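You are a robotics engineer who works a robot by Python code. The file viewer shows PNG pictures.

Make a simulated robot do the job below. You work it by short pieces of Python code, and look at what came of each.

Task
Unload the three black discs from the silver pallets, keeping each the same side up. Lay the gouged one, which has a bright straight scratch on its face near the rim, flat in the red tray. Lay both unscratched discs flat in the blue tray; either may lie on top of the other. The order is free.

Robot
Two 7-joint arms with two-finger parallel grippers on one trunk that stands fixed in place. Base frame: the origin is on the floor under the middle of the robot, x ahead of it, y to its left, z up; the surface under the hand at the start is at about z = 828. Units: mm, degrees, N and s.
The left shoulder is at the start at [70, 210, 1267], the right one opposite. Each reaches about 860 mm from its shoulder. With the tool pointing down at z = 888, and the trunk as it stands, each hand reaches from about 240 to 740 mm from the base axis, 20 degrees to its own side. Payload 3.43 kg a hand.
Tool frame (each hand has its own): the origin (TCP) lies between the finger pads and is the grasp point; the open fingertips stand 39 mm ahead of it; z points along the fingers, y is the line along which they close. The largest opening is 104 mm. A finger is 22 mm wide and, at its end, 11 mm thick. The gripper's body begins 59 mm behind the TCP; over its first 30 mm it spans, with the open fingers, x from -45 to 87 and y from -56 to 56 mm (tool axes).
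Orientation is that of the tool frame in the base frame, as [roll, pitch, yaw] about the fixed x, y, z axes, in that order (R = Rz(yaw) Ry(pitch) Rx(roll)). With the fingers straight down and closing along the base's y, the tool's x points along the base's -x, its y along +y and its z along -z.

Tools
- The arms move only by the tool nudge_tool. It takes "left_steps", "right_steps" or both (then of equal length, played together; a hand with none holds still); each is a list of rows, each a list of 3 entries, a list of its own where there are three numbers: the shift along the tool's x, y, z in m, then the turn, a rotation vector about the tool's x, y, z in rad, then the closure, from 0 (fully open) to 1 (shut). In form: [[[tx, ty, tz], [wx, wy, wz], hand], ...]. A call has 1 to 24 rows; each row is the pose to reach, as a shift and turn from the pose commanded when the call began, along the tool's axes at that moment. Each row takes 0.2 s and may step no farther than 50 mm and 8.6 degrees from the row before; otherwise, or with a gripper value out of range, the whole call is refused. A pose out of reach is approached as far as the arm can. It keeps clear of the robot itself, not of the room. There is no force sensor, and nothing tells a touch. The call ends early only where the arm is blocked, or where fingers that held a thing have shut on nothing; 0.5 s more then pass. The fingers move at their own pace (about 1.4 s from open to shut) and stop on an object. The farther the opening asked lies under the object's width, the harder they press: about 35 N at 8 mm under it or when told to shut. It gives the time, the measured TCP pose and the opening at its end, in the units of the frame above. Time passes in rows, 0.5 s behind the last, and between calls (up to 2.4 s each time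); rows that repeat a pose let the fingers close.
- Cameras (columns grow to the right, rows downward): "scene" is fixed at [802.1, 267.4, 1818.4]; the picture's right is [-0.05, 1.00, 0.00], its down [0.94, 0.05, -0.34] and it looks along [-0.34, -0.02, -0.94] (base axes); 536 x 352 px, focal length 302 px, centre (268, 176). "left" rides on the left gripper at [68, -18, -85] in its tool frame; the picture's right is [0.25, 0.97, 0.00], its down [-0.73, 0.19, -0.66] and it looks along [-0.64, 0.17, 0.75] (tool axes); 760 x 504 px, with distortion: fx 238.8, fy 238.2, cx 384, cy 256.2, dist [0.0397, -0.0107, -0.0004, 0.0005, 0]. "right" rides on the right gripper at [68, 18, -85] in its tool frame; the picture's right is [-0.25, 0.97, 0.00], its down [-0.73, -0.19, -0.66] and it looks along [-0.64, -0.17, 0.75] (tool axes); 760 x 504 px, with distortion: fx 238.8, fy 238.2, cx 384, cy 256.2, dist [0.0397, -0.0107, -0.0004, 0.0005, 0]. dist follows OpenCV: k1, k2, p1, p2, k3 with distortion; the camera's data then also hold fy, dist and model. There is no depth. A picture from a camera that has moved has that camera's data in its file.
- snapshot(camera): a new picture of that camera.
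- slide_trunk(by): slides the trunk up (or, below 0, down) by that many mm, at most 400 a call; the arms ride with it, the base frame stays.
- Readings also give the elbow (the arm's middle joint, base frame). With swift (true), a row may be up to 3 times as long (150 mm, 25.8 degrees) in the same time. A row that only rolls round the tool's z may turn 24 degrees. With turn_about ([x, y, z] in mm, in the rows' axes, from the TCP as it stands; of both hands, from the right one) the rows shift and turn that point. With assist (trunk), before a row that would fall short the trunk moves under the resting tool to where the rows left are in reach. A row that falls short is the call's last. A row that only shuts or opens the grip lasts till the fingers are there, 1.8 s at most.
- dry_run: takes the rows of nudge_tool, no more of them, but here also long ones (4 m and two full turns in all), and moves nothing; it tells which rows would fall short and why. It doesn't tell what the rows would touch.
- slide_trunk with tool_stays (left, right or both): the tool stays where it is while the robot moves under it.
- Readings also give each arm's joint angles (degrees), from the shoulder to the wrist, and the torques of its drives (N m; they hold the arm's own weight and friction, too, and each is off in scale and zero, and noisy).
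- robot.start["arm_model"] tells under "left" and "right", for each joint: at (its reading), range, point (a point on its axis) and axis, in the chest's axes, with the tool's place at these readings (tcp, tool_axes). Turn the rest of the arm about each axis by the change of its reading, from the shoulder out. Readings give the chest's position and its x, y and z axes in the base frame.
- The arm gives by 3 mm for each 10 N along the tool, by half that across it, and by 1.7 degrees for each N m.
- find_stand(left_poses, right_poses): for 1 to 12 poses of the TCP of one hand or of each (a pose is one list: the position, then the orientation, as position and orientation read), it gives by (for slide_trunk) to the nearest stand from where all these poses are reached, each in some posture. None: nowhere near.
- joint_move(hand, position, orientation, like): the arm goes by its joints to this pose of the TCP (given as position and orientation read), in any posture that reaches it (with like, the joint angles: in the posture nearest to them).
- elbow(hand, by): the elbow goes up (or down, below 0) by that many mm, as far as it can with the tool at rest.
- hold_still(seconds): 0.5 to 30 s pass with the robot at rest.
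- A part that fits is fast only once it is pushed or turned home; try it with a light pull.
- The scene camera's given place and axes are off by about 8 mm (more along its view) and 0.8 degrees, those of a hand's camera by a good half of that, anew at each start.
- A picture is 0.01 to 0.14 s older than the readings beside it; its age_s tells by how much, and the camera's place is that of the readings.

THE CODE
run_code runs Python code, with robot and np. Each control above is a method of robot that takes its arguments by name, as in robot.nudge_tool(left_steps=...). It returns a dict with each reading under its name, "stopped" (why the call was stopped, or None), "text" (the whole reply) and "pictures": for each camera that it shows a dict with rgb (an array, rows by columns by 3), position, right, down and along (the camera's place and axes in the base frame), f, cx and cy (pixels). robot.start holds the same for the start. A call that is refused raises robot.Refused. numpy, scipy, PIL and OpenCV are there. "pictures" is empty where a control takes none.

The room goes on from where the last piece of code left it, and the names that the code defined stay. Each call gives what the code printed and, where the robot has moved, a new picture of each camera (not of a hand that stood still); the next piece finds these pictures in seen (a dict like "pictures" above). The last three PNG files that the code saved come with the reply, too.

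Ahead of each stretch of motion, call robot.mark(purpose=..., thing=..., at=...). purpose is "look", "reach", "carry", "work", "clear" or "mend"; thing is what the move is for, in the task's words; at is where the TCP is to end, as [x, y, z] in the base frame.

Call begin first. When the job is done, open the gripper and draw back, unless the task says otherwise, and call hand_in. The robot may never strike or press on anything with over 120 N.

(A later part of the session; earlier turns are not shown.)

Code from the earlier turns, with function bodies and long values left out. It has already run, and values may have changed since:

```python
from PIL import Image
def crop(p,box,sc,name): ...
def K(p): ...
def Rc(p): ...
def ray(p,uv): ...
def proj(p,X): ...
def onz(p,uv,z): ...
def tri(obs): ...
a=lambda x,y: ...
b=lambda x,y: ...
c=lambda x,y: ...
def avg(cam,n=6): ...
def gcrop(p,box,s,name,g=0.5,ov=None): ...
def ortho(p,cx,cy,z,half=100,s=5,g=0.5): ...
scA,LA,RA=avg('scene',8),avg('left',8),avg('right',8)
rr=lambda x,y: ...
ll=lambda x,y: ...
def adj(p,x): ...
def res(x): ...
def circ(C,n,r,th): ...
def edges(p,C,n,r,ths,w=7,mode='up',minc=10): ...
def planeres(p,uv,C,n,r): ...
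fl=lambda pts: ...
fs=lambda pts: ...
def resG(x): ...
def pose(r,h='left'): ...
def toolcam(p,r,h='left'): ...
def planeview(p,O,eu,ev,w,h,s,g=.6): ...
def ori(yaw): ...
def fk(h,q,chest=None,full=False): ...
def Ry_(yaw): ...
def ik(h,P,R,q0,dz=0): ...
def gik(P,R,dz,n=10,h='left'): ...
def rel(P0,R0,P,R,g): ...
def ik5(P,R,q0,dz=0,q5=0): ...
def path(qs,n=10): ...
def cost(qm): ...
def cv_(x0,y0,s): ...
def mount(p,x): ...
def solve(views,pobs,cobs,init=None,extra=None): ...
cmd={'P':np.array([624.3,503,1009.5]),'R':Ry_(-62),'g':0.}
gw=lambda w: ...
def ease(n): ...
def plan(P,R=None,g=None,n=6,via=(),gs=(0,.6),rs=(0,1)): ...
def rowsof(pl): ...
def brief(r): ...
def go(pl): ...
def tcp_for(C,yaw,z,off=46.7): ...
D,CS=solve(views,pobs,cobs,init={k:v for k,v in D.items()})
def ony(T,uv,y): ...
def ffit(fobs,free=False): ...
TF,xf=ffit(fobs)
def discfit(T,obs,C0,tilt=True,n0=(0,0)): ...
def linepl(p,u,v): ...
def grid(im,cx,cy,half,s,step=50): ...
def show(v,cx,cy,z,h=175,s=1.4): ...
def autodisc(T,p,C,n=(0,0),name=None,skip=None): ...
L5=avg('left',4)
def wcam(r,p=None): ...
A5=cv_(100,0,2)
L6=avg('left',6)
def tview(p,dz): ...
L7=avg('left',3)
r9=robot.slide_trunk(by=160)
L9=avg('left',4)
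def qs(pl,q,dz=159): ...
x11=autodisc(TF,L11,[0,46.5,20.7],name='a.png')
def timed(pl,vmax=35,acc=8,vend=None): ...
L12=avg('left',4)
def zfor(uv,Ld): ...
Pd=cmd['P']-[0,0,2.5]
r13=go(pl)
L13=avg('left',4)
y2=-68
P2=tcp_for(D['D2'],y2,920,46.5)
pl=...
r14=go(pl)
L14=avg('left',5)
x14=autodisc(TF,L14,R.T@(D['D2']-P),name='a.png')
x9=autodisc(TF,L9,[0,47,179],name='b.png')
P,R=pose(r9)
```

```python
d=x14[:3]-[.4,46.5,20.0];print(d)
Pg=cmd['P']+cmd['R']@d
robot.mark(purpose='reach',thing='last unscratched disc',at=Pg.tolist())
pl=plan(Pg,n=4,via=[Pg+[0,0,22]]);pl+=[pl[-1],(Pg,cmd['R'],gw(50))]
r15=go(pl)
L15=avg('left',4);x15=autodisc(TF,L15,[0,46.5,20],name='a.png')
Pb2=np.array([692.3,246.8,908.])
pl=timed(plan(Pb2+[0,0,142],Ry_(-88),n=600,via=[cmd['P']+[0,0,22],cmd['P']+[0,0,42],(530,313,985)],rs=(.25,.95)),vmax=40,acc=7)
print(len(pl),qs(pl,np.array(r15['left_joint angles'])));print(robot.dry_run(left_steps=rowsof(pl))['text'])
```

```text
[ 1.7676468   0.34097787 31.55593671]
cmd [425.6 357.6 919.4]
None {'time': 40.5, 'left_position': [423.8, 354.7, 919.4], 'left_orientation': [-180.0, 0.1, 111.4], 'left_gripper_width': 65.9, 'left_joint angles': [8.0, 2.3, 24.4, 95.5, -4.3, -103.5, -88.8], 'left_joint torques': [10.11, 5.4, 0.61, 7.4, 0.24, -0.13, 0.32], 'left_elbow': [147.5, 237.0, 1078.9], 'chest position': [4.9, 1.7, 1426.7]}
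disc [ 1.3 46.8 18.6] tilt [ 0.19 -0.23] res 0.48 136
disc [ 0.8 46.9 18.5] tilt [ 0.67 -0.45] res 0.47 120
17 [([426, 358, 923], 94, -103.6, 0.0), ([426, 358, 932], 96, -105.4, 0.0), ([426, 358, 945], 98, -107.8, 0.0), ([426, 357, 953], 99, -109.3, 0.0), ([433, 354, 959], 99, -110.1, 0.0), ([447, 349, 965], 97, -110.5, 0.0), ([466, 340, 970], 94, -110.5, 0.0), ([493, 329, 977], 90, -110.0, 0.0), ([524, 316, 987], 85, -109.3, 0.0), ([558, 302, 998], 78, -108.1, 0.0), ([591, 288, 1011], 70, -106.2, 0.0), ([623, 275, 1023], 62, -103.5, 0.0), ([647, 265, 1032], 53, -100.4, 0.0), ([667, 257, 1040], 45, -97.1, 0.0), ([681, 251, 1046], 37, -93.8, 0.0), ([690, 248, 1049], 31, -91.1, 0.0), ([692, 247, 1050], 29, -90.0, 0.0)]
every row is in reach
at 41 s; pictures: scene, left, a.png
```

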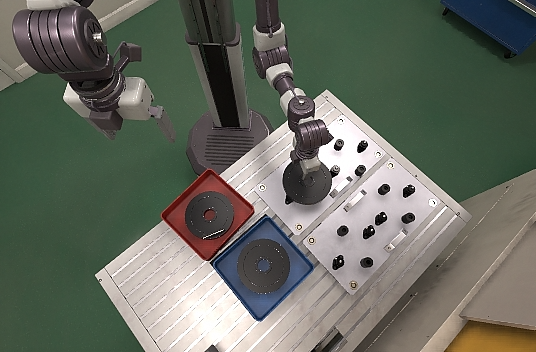

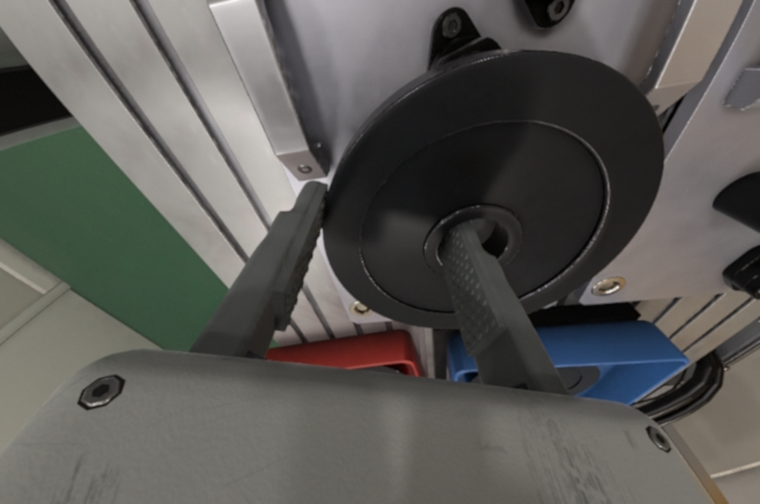

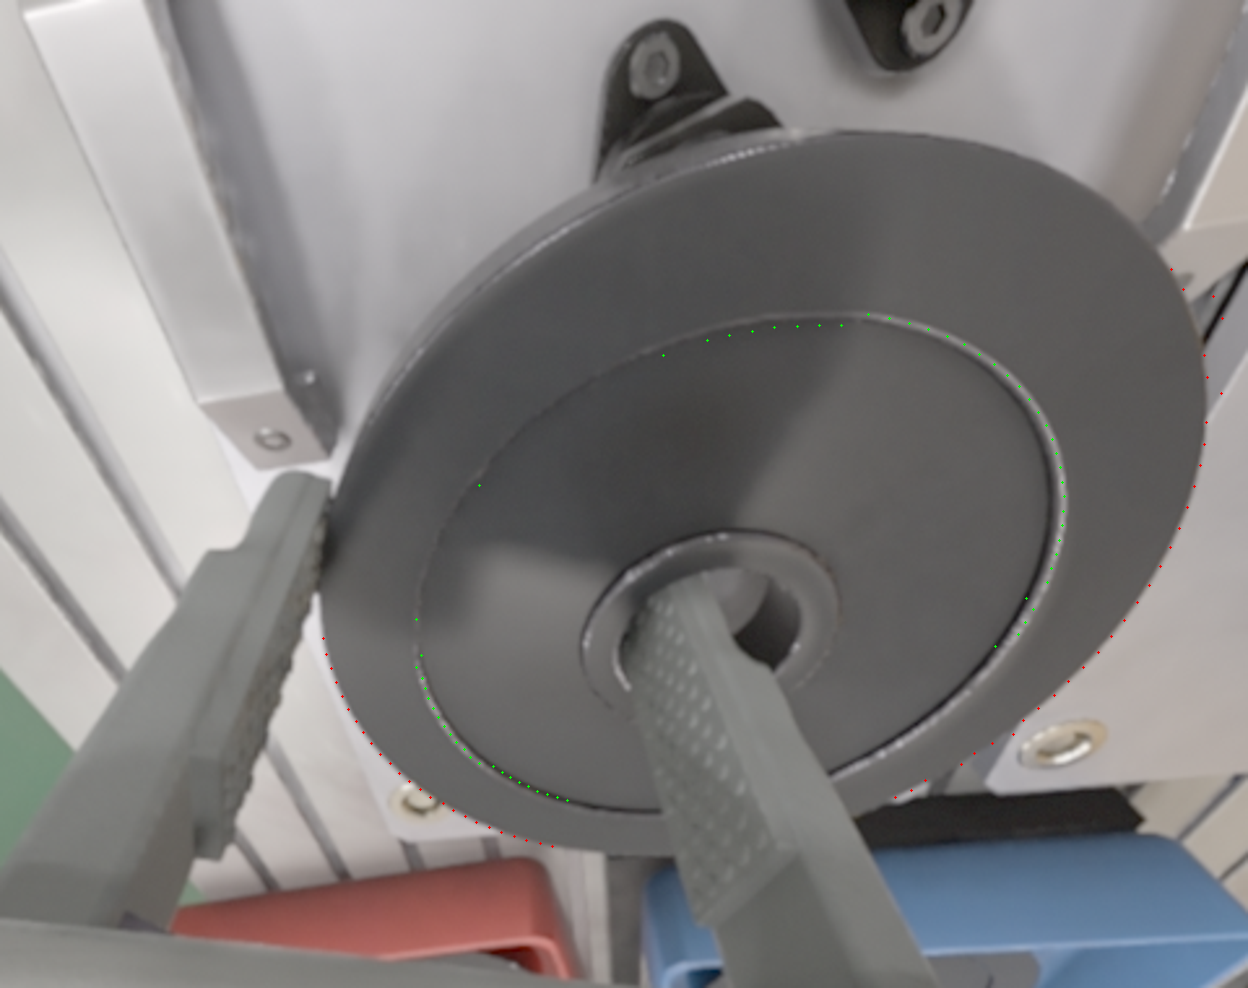

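```python
robot.mark(purpose='carry',thing='last unscratched disc to the blue tray',at=Pb2.tolist())
r16=go(pl)
L16=avg('left',4);x16=autodisc(TF,L16,x15[:3],name='a.png')
print(L16['position'],L9['position'])
```

```text
cmd [ 692.3  246.8 1050. ]
None {'time': 45.2, 'left_position': [692.4, 244.7, 1051.6], 'left_orientation': [-180.0, 0.1, 91.9], 'left_gripper_width': 65.9, 'left_joint angles': [57.4, 3.4, 2.9, 37.4, -9.0, -94.5, -83.6], 'left_joint torques': [29.67, 1.01, 0.4, 9.9, -0.11, 0.34, 0.12], 'left_elbow': [384.4, 231.5, 1260.2], 'chest position': [8.8, 2.5, 1426.0]}
disc [ 0.4 46.5 19.8] tilt [-0.03  0.63] res 1.2 117
disc [ 0.2 47.1 19.9] tilt [-0.06  0.28] res 0.86 111
[ 672.8  312.8 1138.2] [ 673.5  312.3 1135. ]
at 45 s; pictures: scene, left, a.png
```

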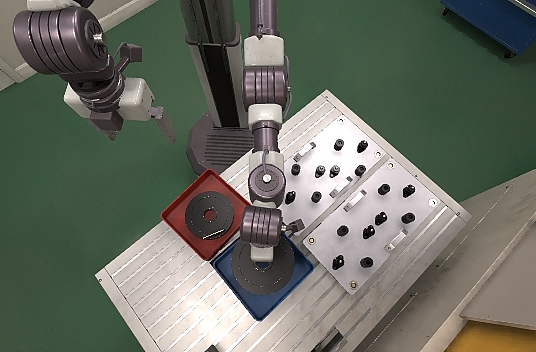

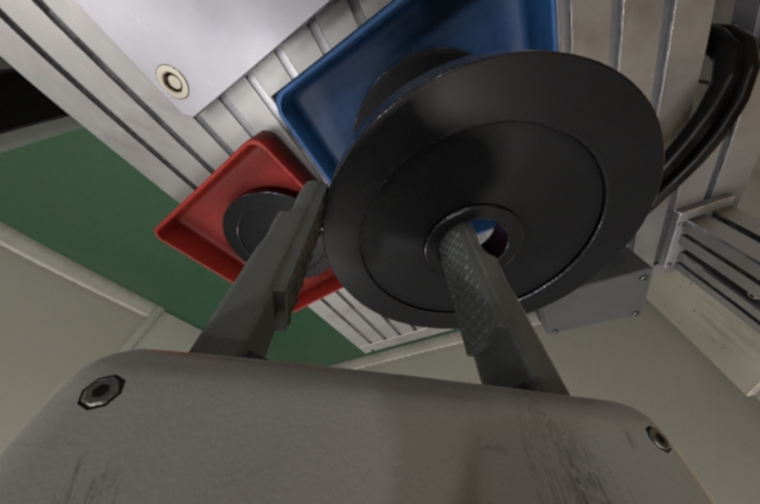

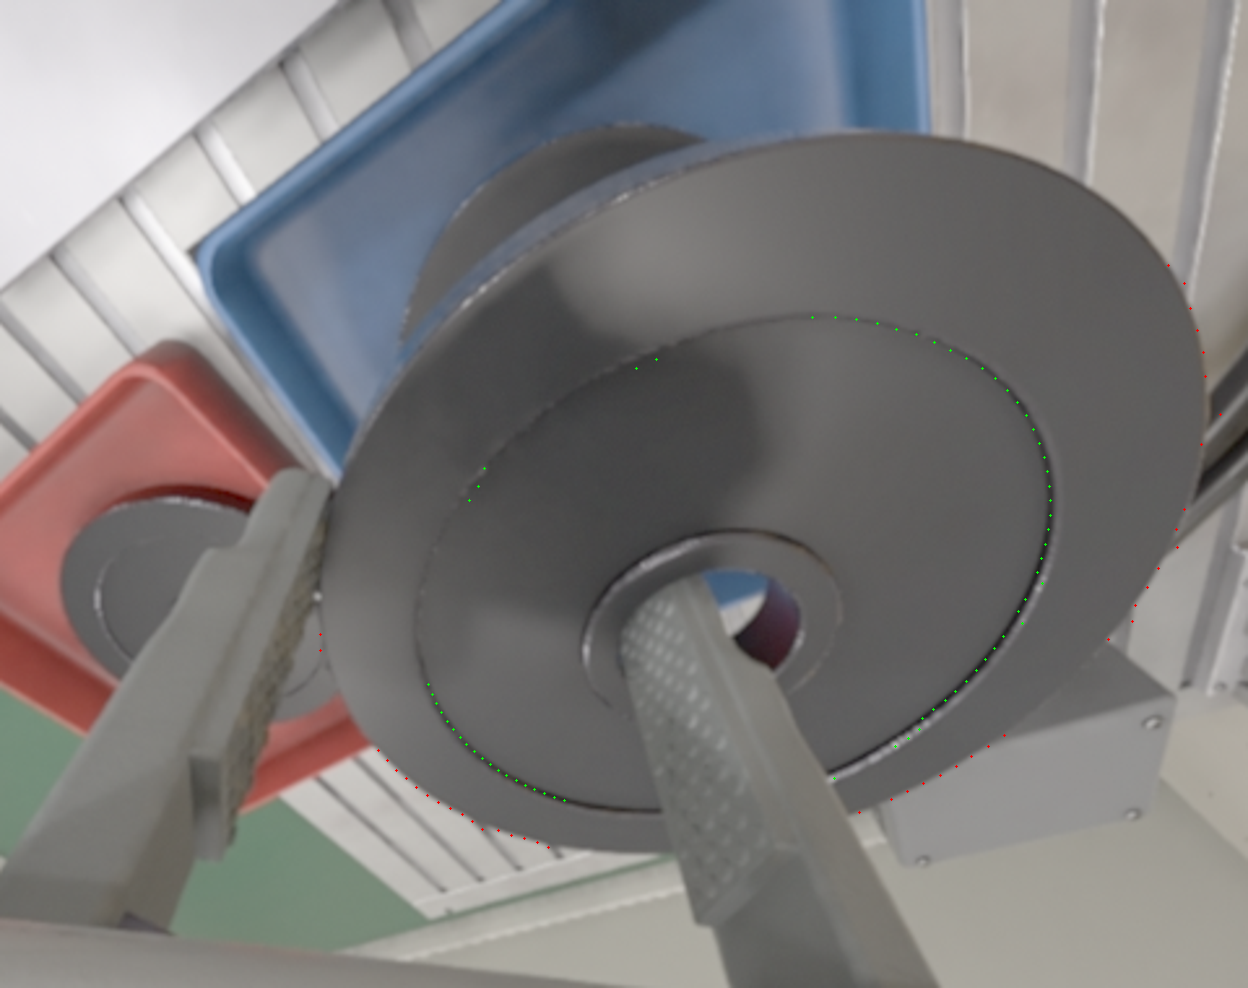

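```python
robot.mark(purpose='carry',thing='last unscratched disc to the blue tray',at=Pb2.tolist())
r17=robot.slide_trunk(by=-134);brief(r17);cmd['P']=cmd['P']-[0,0,134]
L17=avg('left',5);print(L17['position'],L5['position'],L6['position'],L7['position']);gcrop(L17,(100,0,760,400),2,'a.png',g=.6)
```

```text
None {'time': 47.9, 'left_position': [691.4, 246.7, 916.9], 'left_orientation': [-180.0, 0.1, 91.9], 'left_gripper_width': 65.9, 'left_joint angles': [57.6, 3.4, 2.7, 36.6, -8.3, -94.0, -84.2], 'left_joint torques': [30.61, 1.71, 0.09, 10.18, 0.05, 0.49, 0.04], 'left_elbow': [384.0, 234.0, 1131.6], 'chest position': [7.6, 2.2, 1294.0]}
[ 671.4  312.8 1003. ] [671.6 314.4 995.4] [673.4 311.8 980.4] [671.1 310.9 976.9]
at 48 s; pictures: scene, right, left, a.png
```

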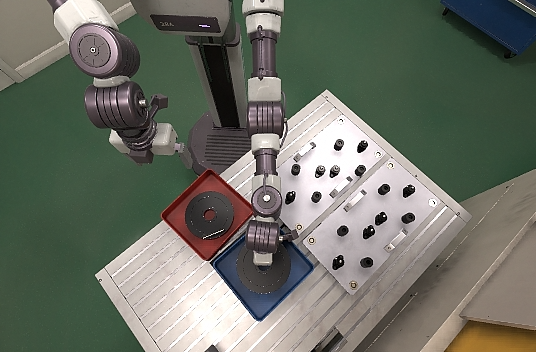

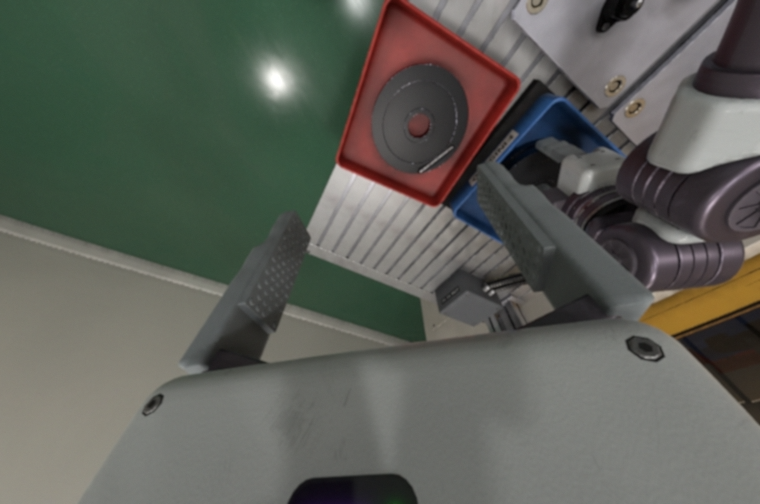

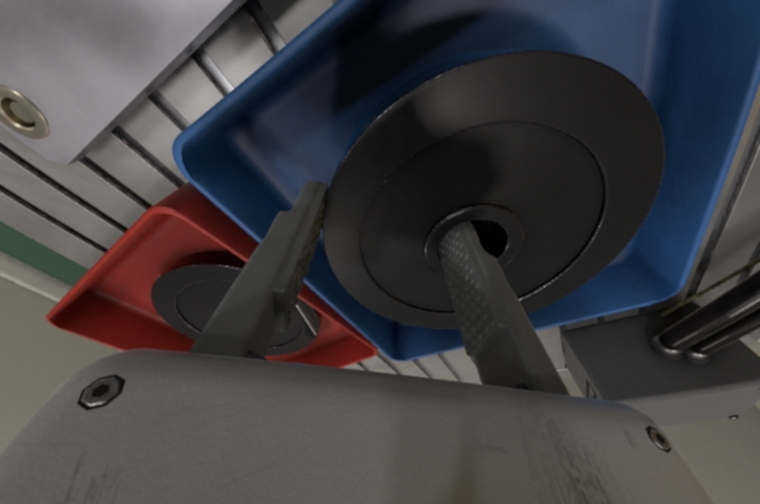

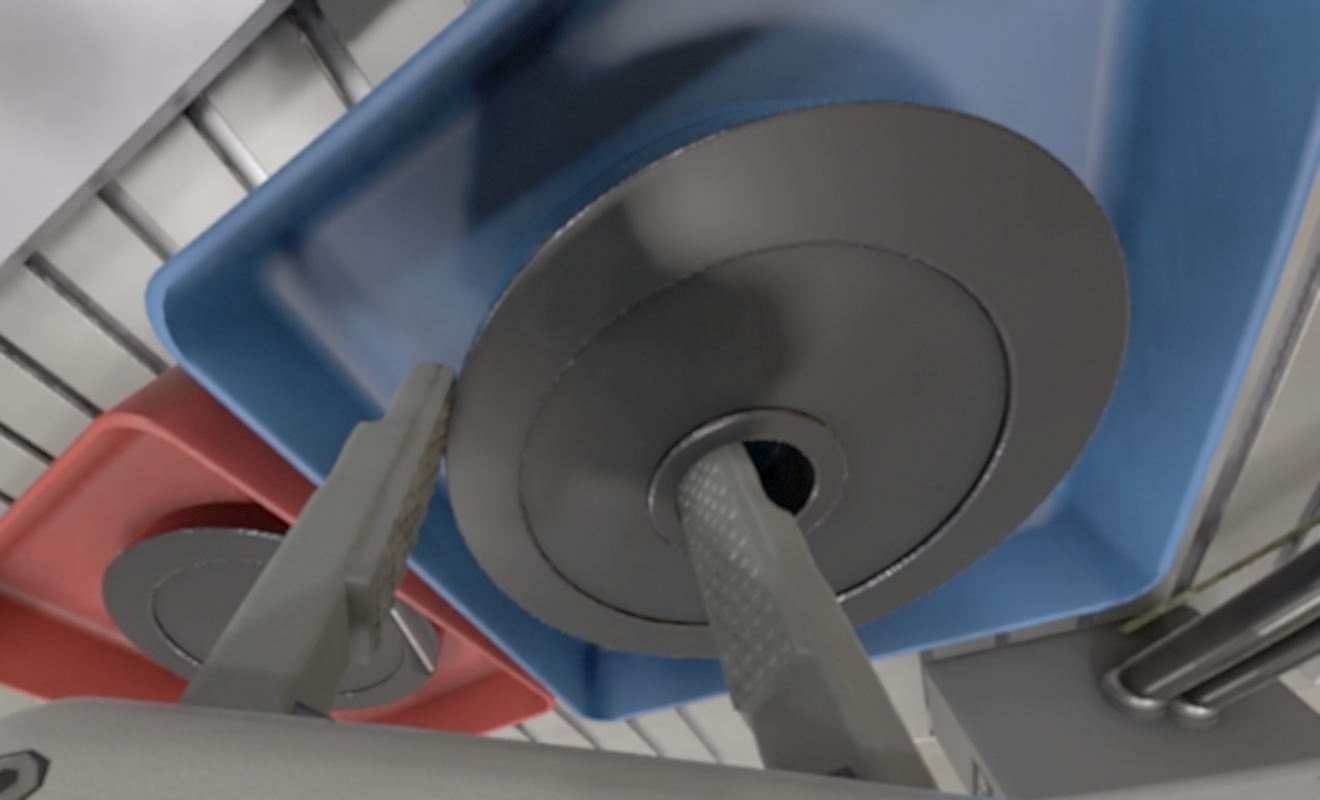

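```python
Pd=cmd['P']-[0,0,9.5]
robot.mark(purpose='carry',thing='last unscratched disc to the blue tray',at=Pd.tolist())
pl=plan(Pd,n=4);pl+=[(Pd,cmd['R'],gw(80))]
r18=go(pl)
L18=avg('left',4);x18=autodisc(TF,L18,x15[:3],name='a.png')
```

```text
cmd [692.3 246.8 906.5]
None {'time': 50.0, 'left_position': [692.6, 246.4, 909.7], 'left_orientation': [-179.9, 0.1, 91.9], 'left_gripper_width': 79.9, 'left_joint angles': [58.9, 3.6, 2.3, 32.2, -8.0, -91.0, -84.4], 'left_joint torques': [24.16, 0.63, 0.27, 7.18, -0.09, -0.09, 0.11], 'left_elbow': [390.6, 231.3, 1139.2], 'chest position': [6.4, 2.4, 1294.1]}
disc [ 0.8 46.4 21. ] tilt [-0.24  1.73] res 0.66 92
disc [ 0.7 46.4 20.7] tilt [0.44 1.29] res 0.58 93
at 50 s; pictures: scene, left, a.png
```

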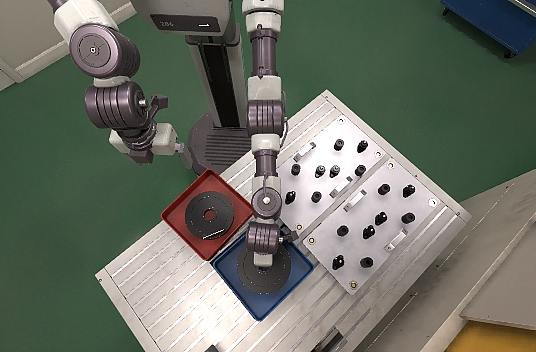

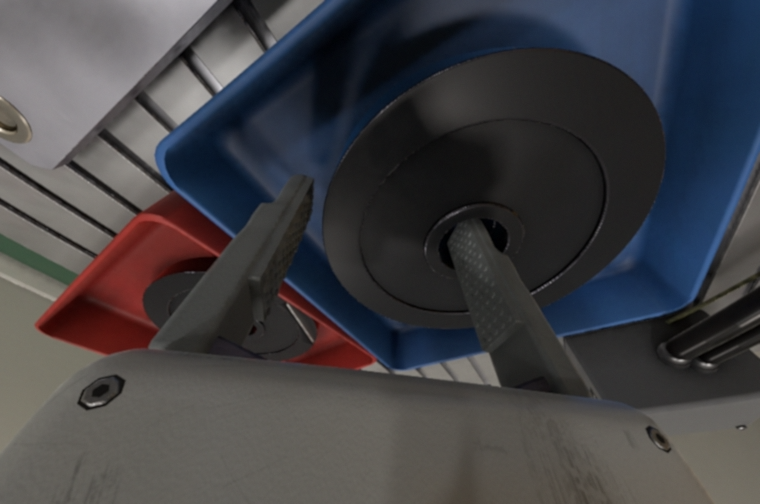

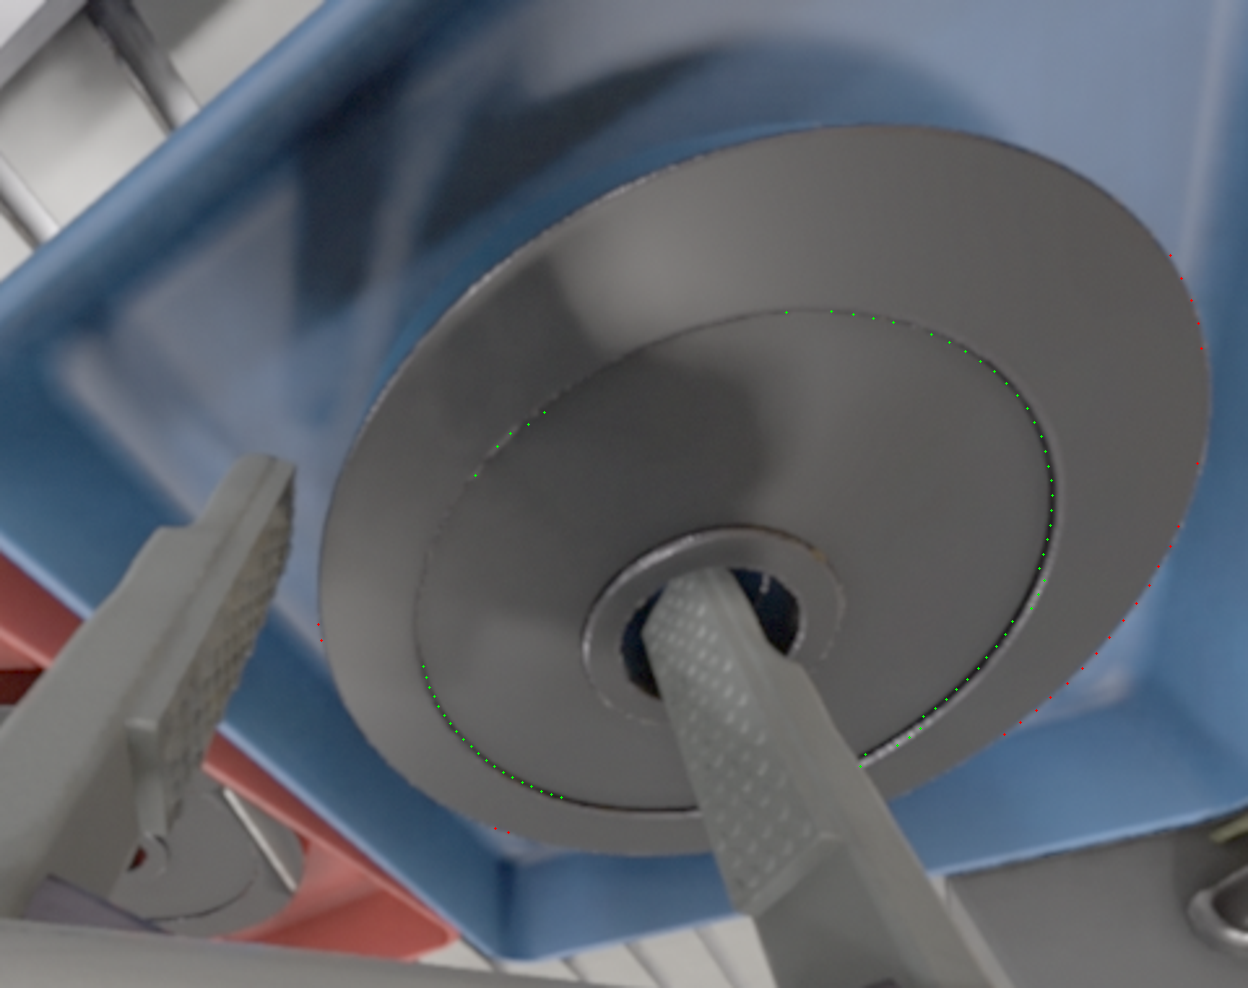

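```python
Pe=cmd['P']+[0,0,140]
robot.mark(purpose='clear',thing='discs in the blue tray',at=Pe.tolist())
r19=go(plan(Pe,g=0.,n=8,gs=(.5,.75)))
L19=avg('left',5);S19=avg('scene',4);R19=avg('right',4)
x19=autodisc(TF,L19,[.5,46.5,158]);P,R=pose(r19);print(P+R@x19[:3])
gcrop(L19,(100,0,640,360),2.4,'a.png',g=.6)
gcrop(R19,(320,0,680,260),3.4,'b.png',g=.6)
Image.fromarray(np.hstack([scA['rgb'][80:340,140:480],S19['rgb'][80:340,140:480]]).astype(np.uint8)).resize((1496,572),Image.BICUBIC).save('c.png')
```

```text
cmd [ 692.3  246.8 1046.5]
None {'time': 52.7, 'left_position': [693.3, 246.7, 1050.1], 'left_orientation': [-180.0, 0.2, 91.9], 'left_gripper_width': 104.0, 'left_joint angles': [63.6, 2.5, 6.1, 49.4, -11.0, -113.2, -82.9], 'left_joint torques': [24.29, 1.07, -0.11, 7.1, -0.06, -0.13, 0.11], 'left_elbow': [400.0, 226.8, 1162.4], 'chest position': [6.5, 2.4, 1294.1]}
disc [  1.6  47.  158.7] tilt [-0.73 -0.39] res 0.37 142
disc [  1.3  47.2 158.8] tilt [-0.01 -0.64] res 0.49 134
[740.47560066 249.02948554 891.28803262]
at 53 s; pictures: scene, left, a.png, b.png, c.png
```

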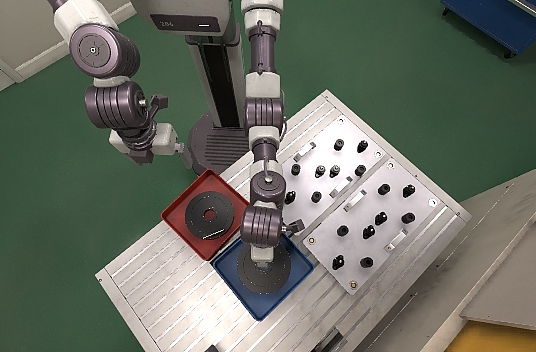

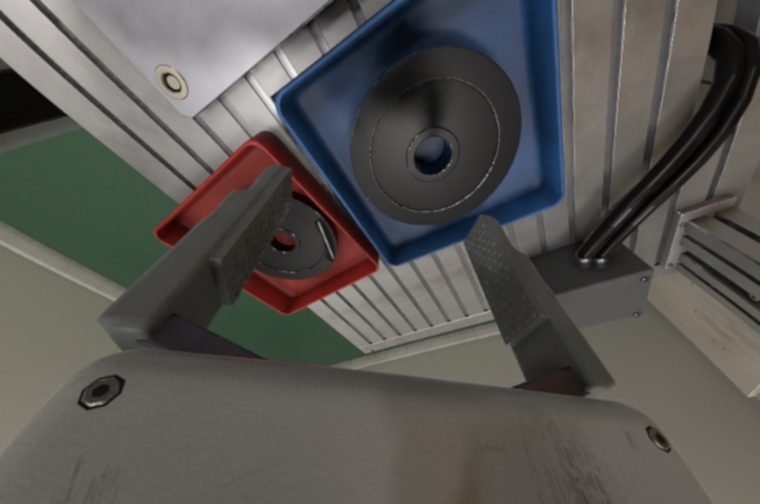

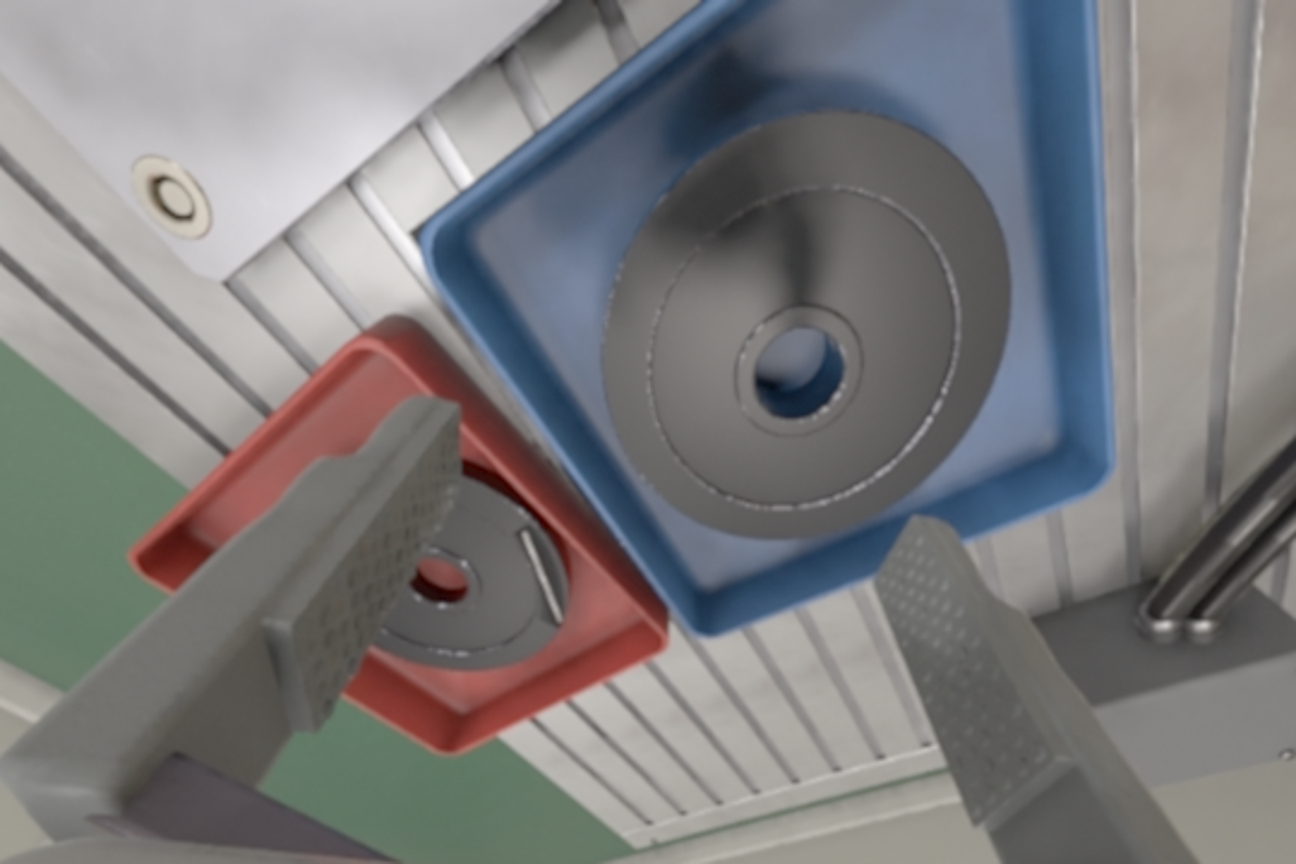

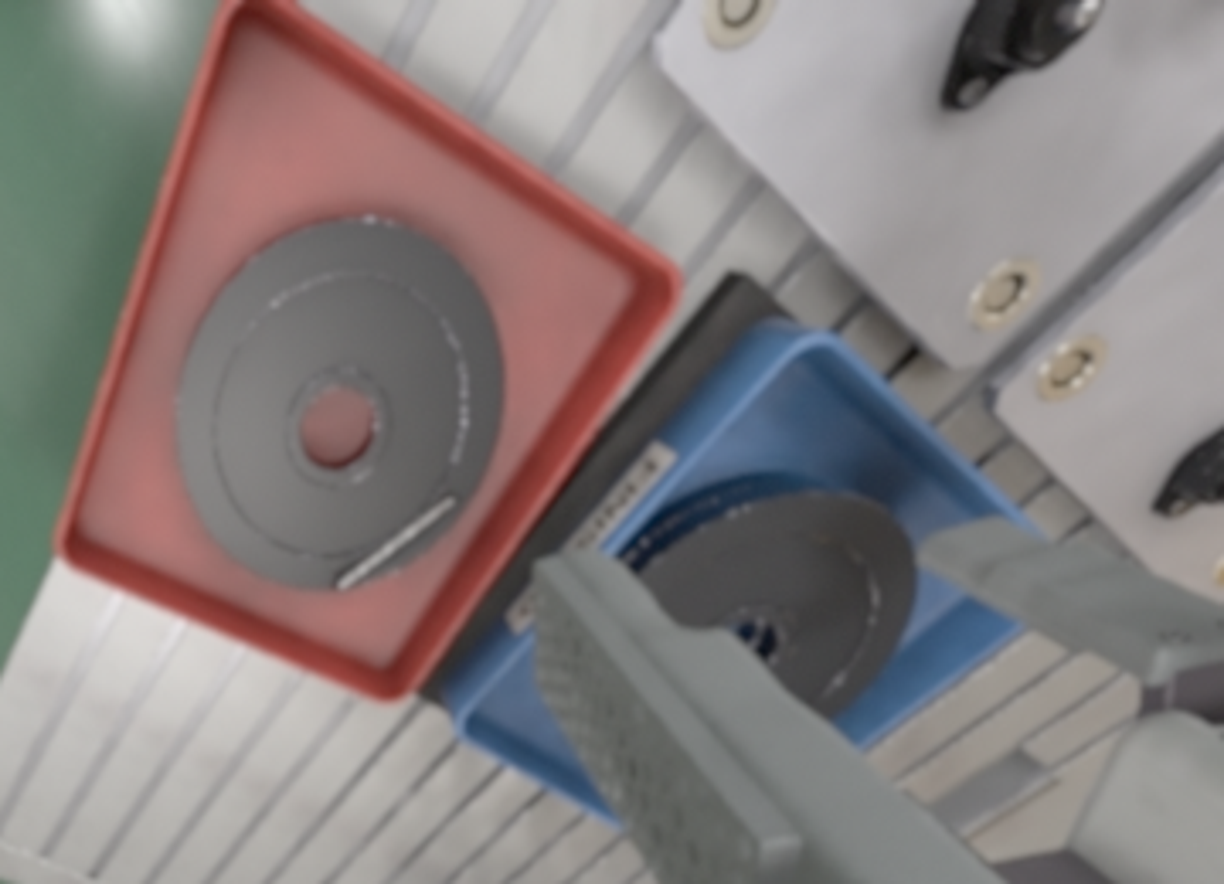

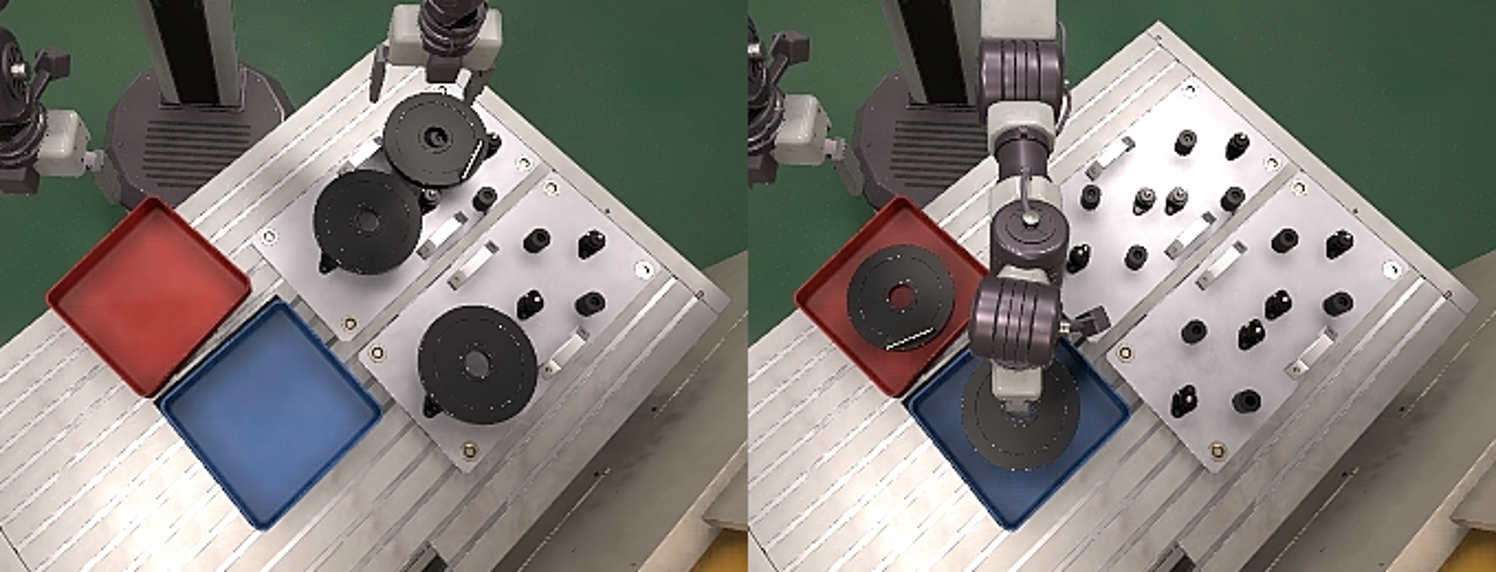

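Request:
hand_in()

```text
Handed in.
```

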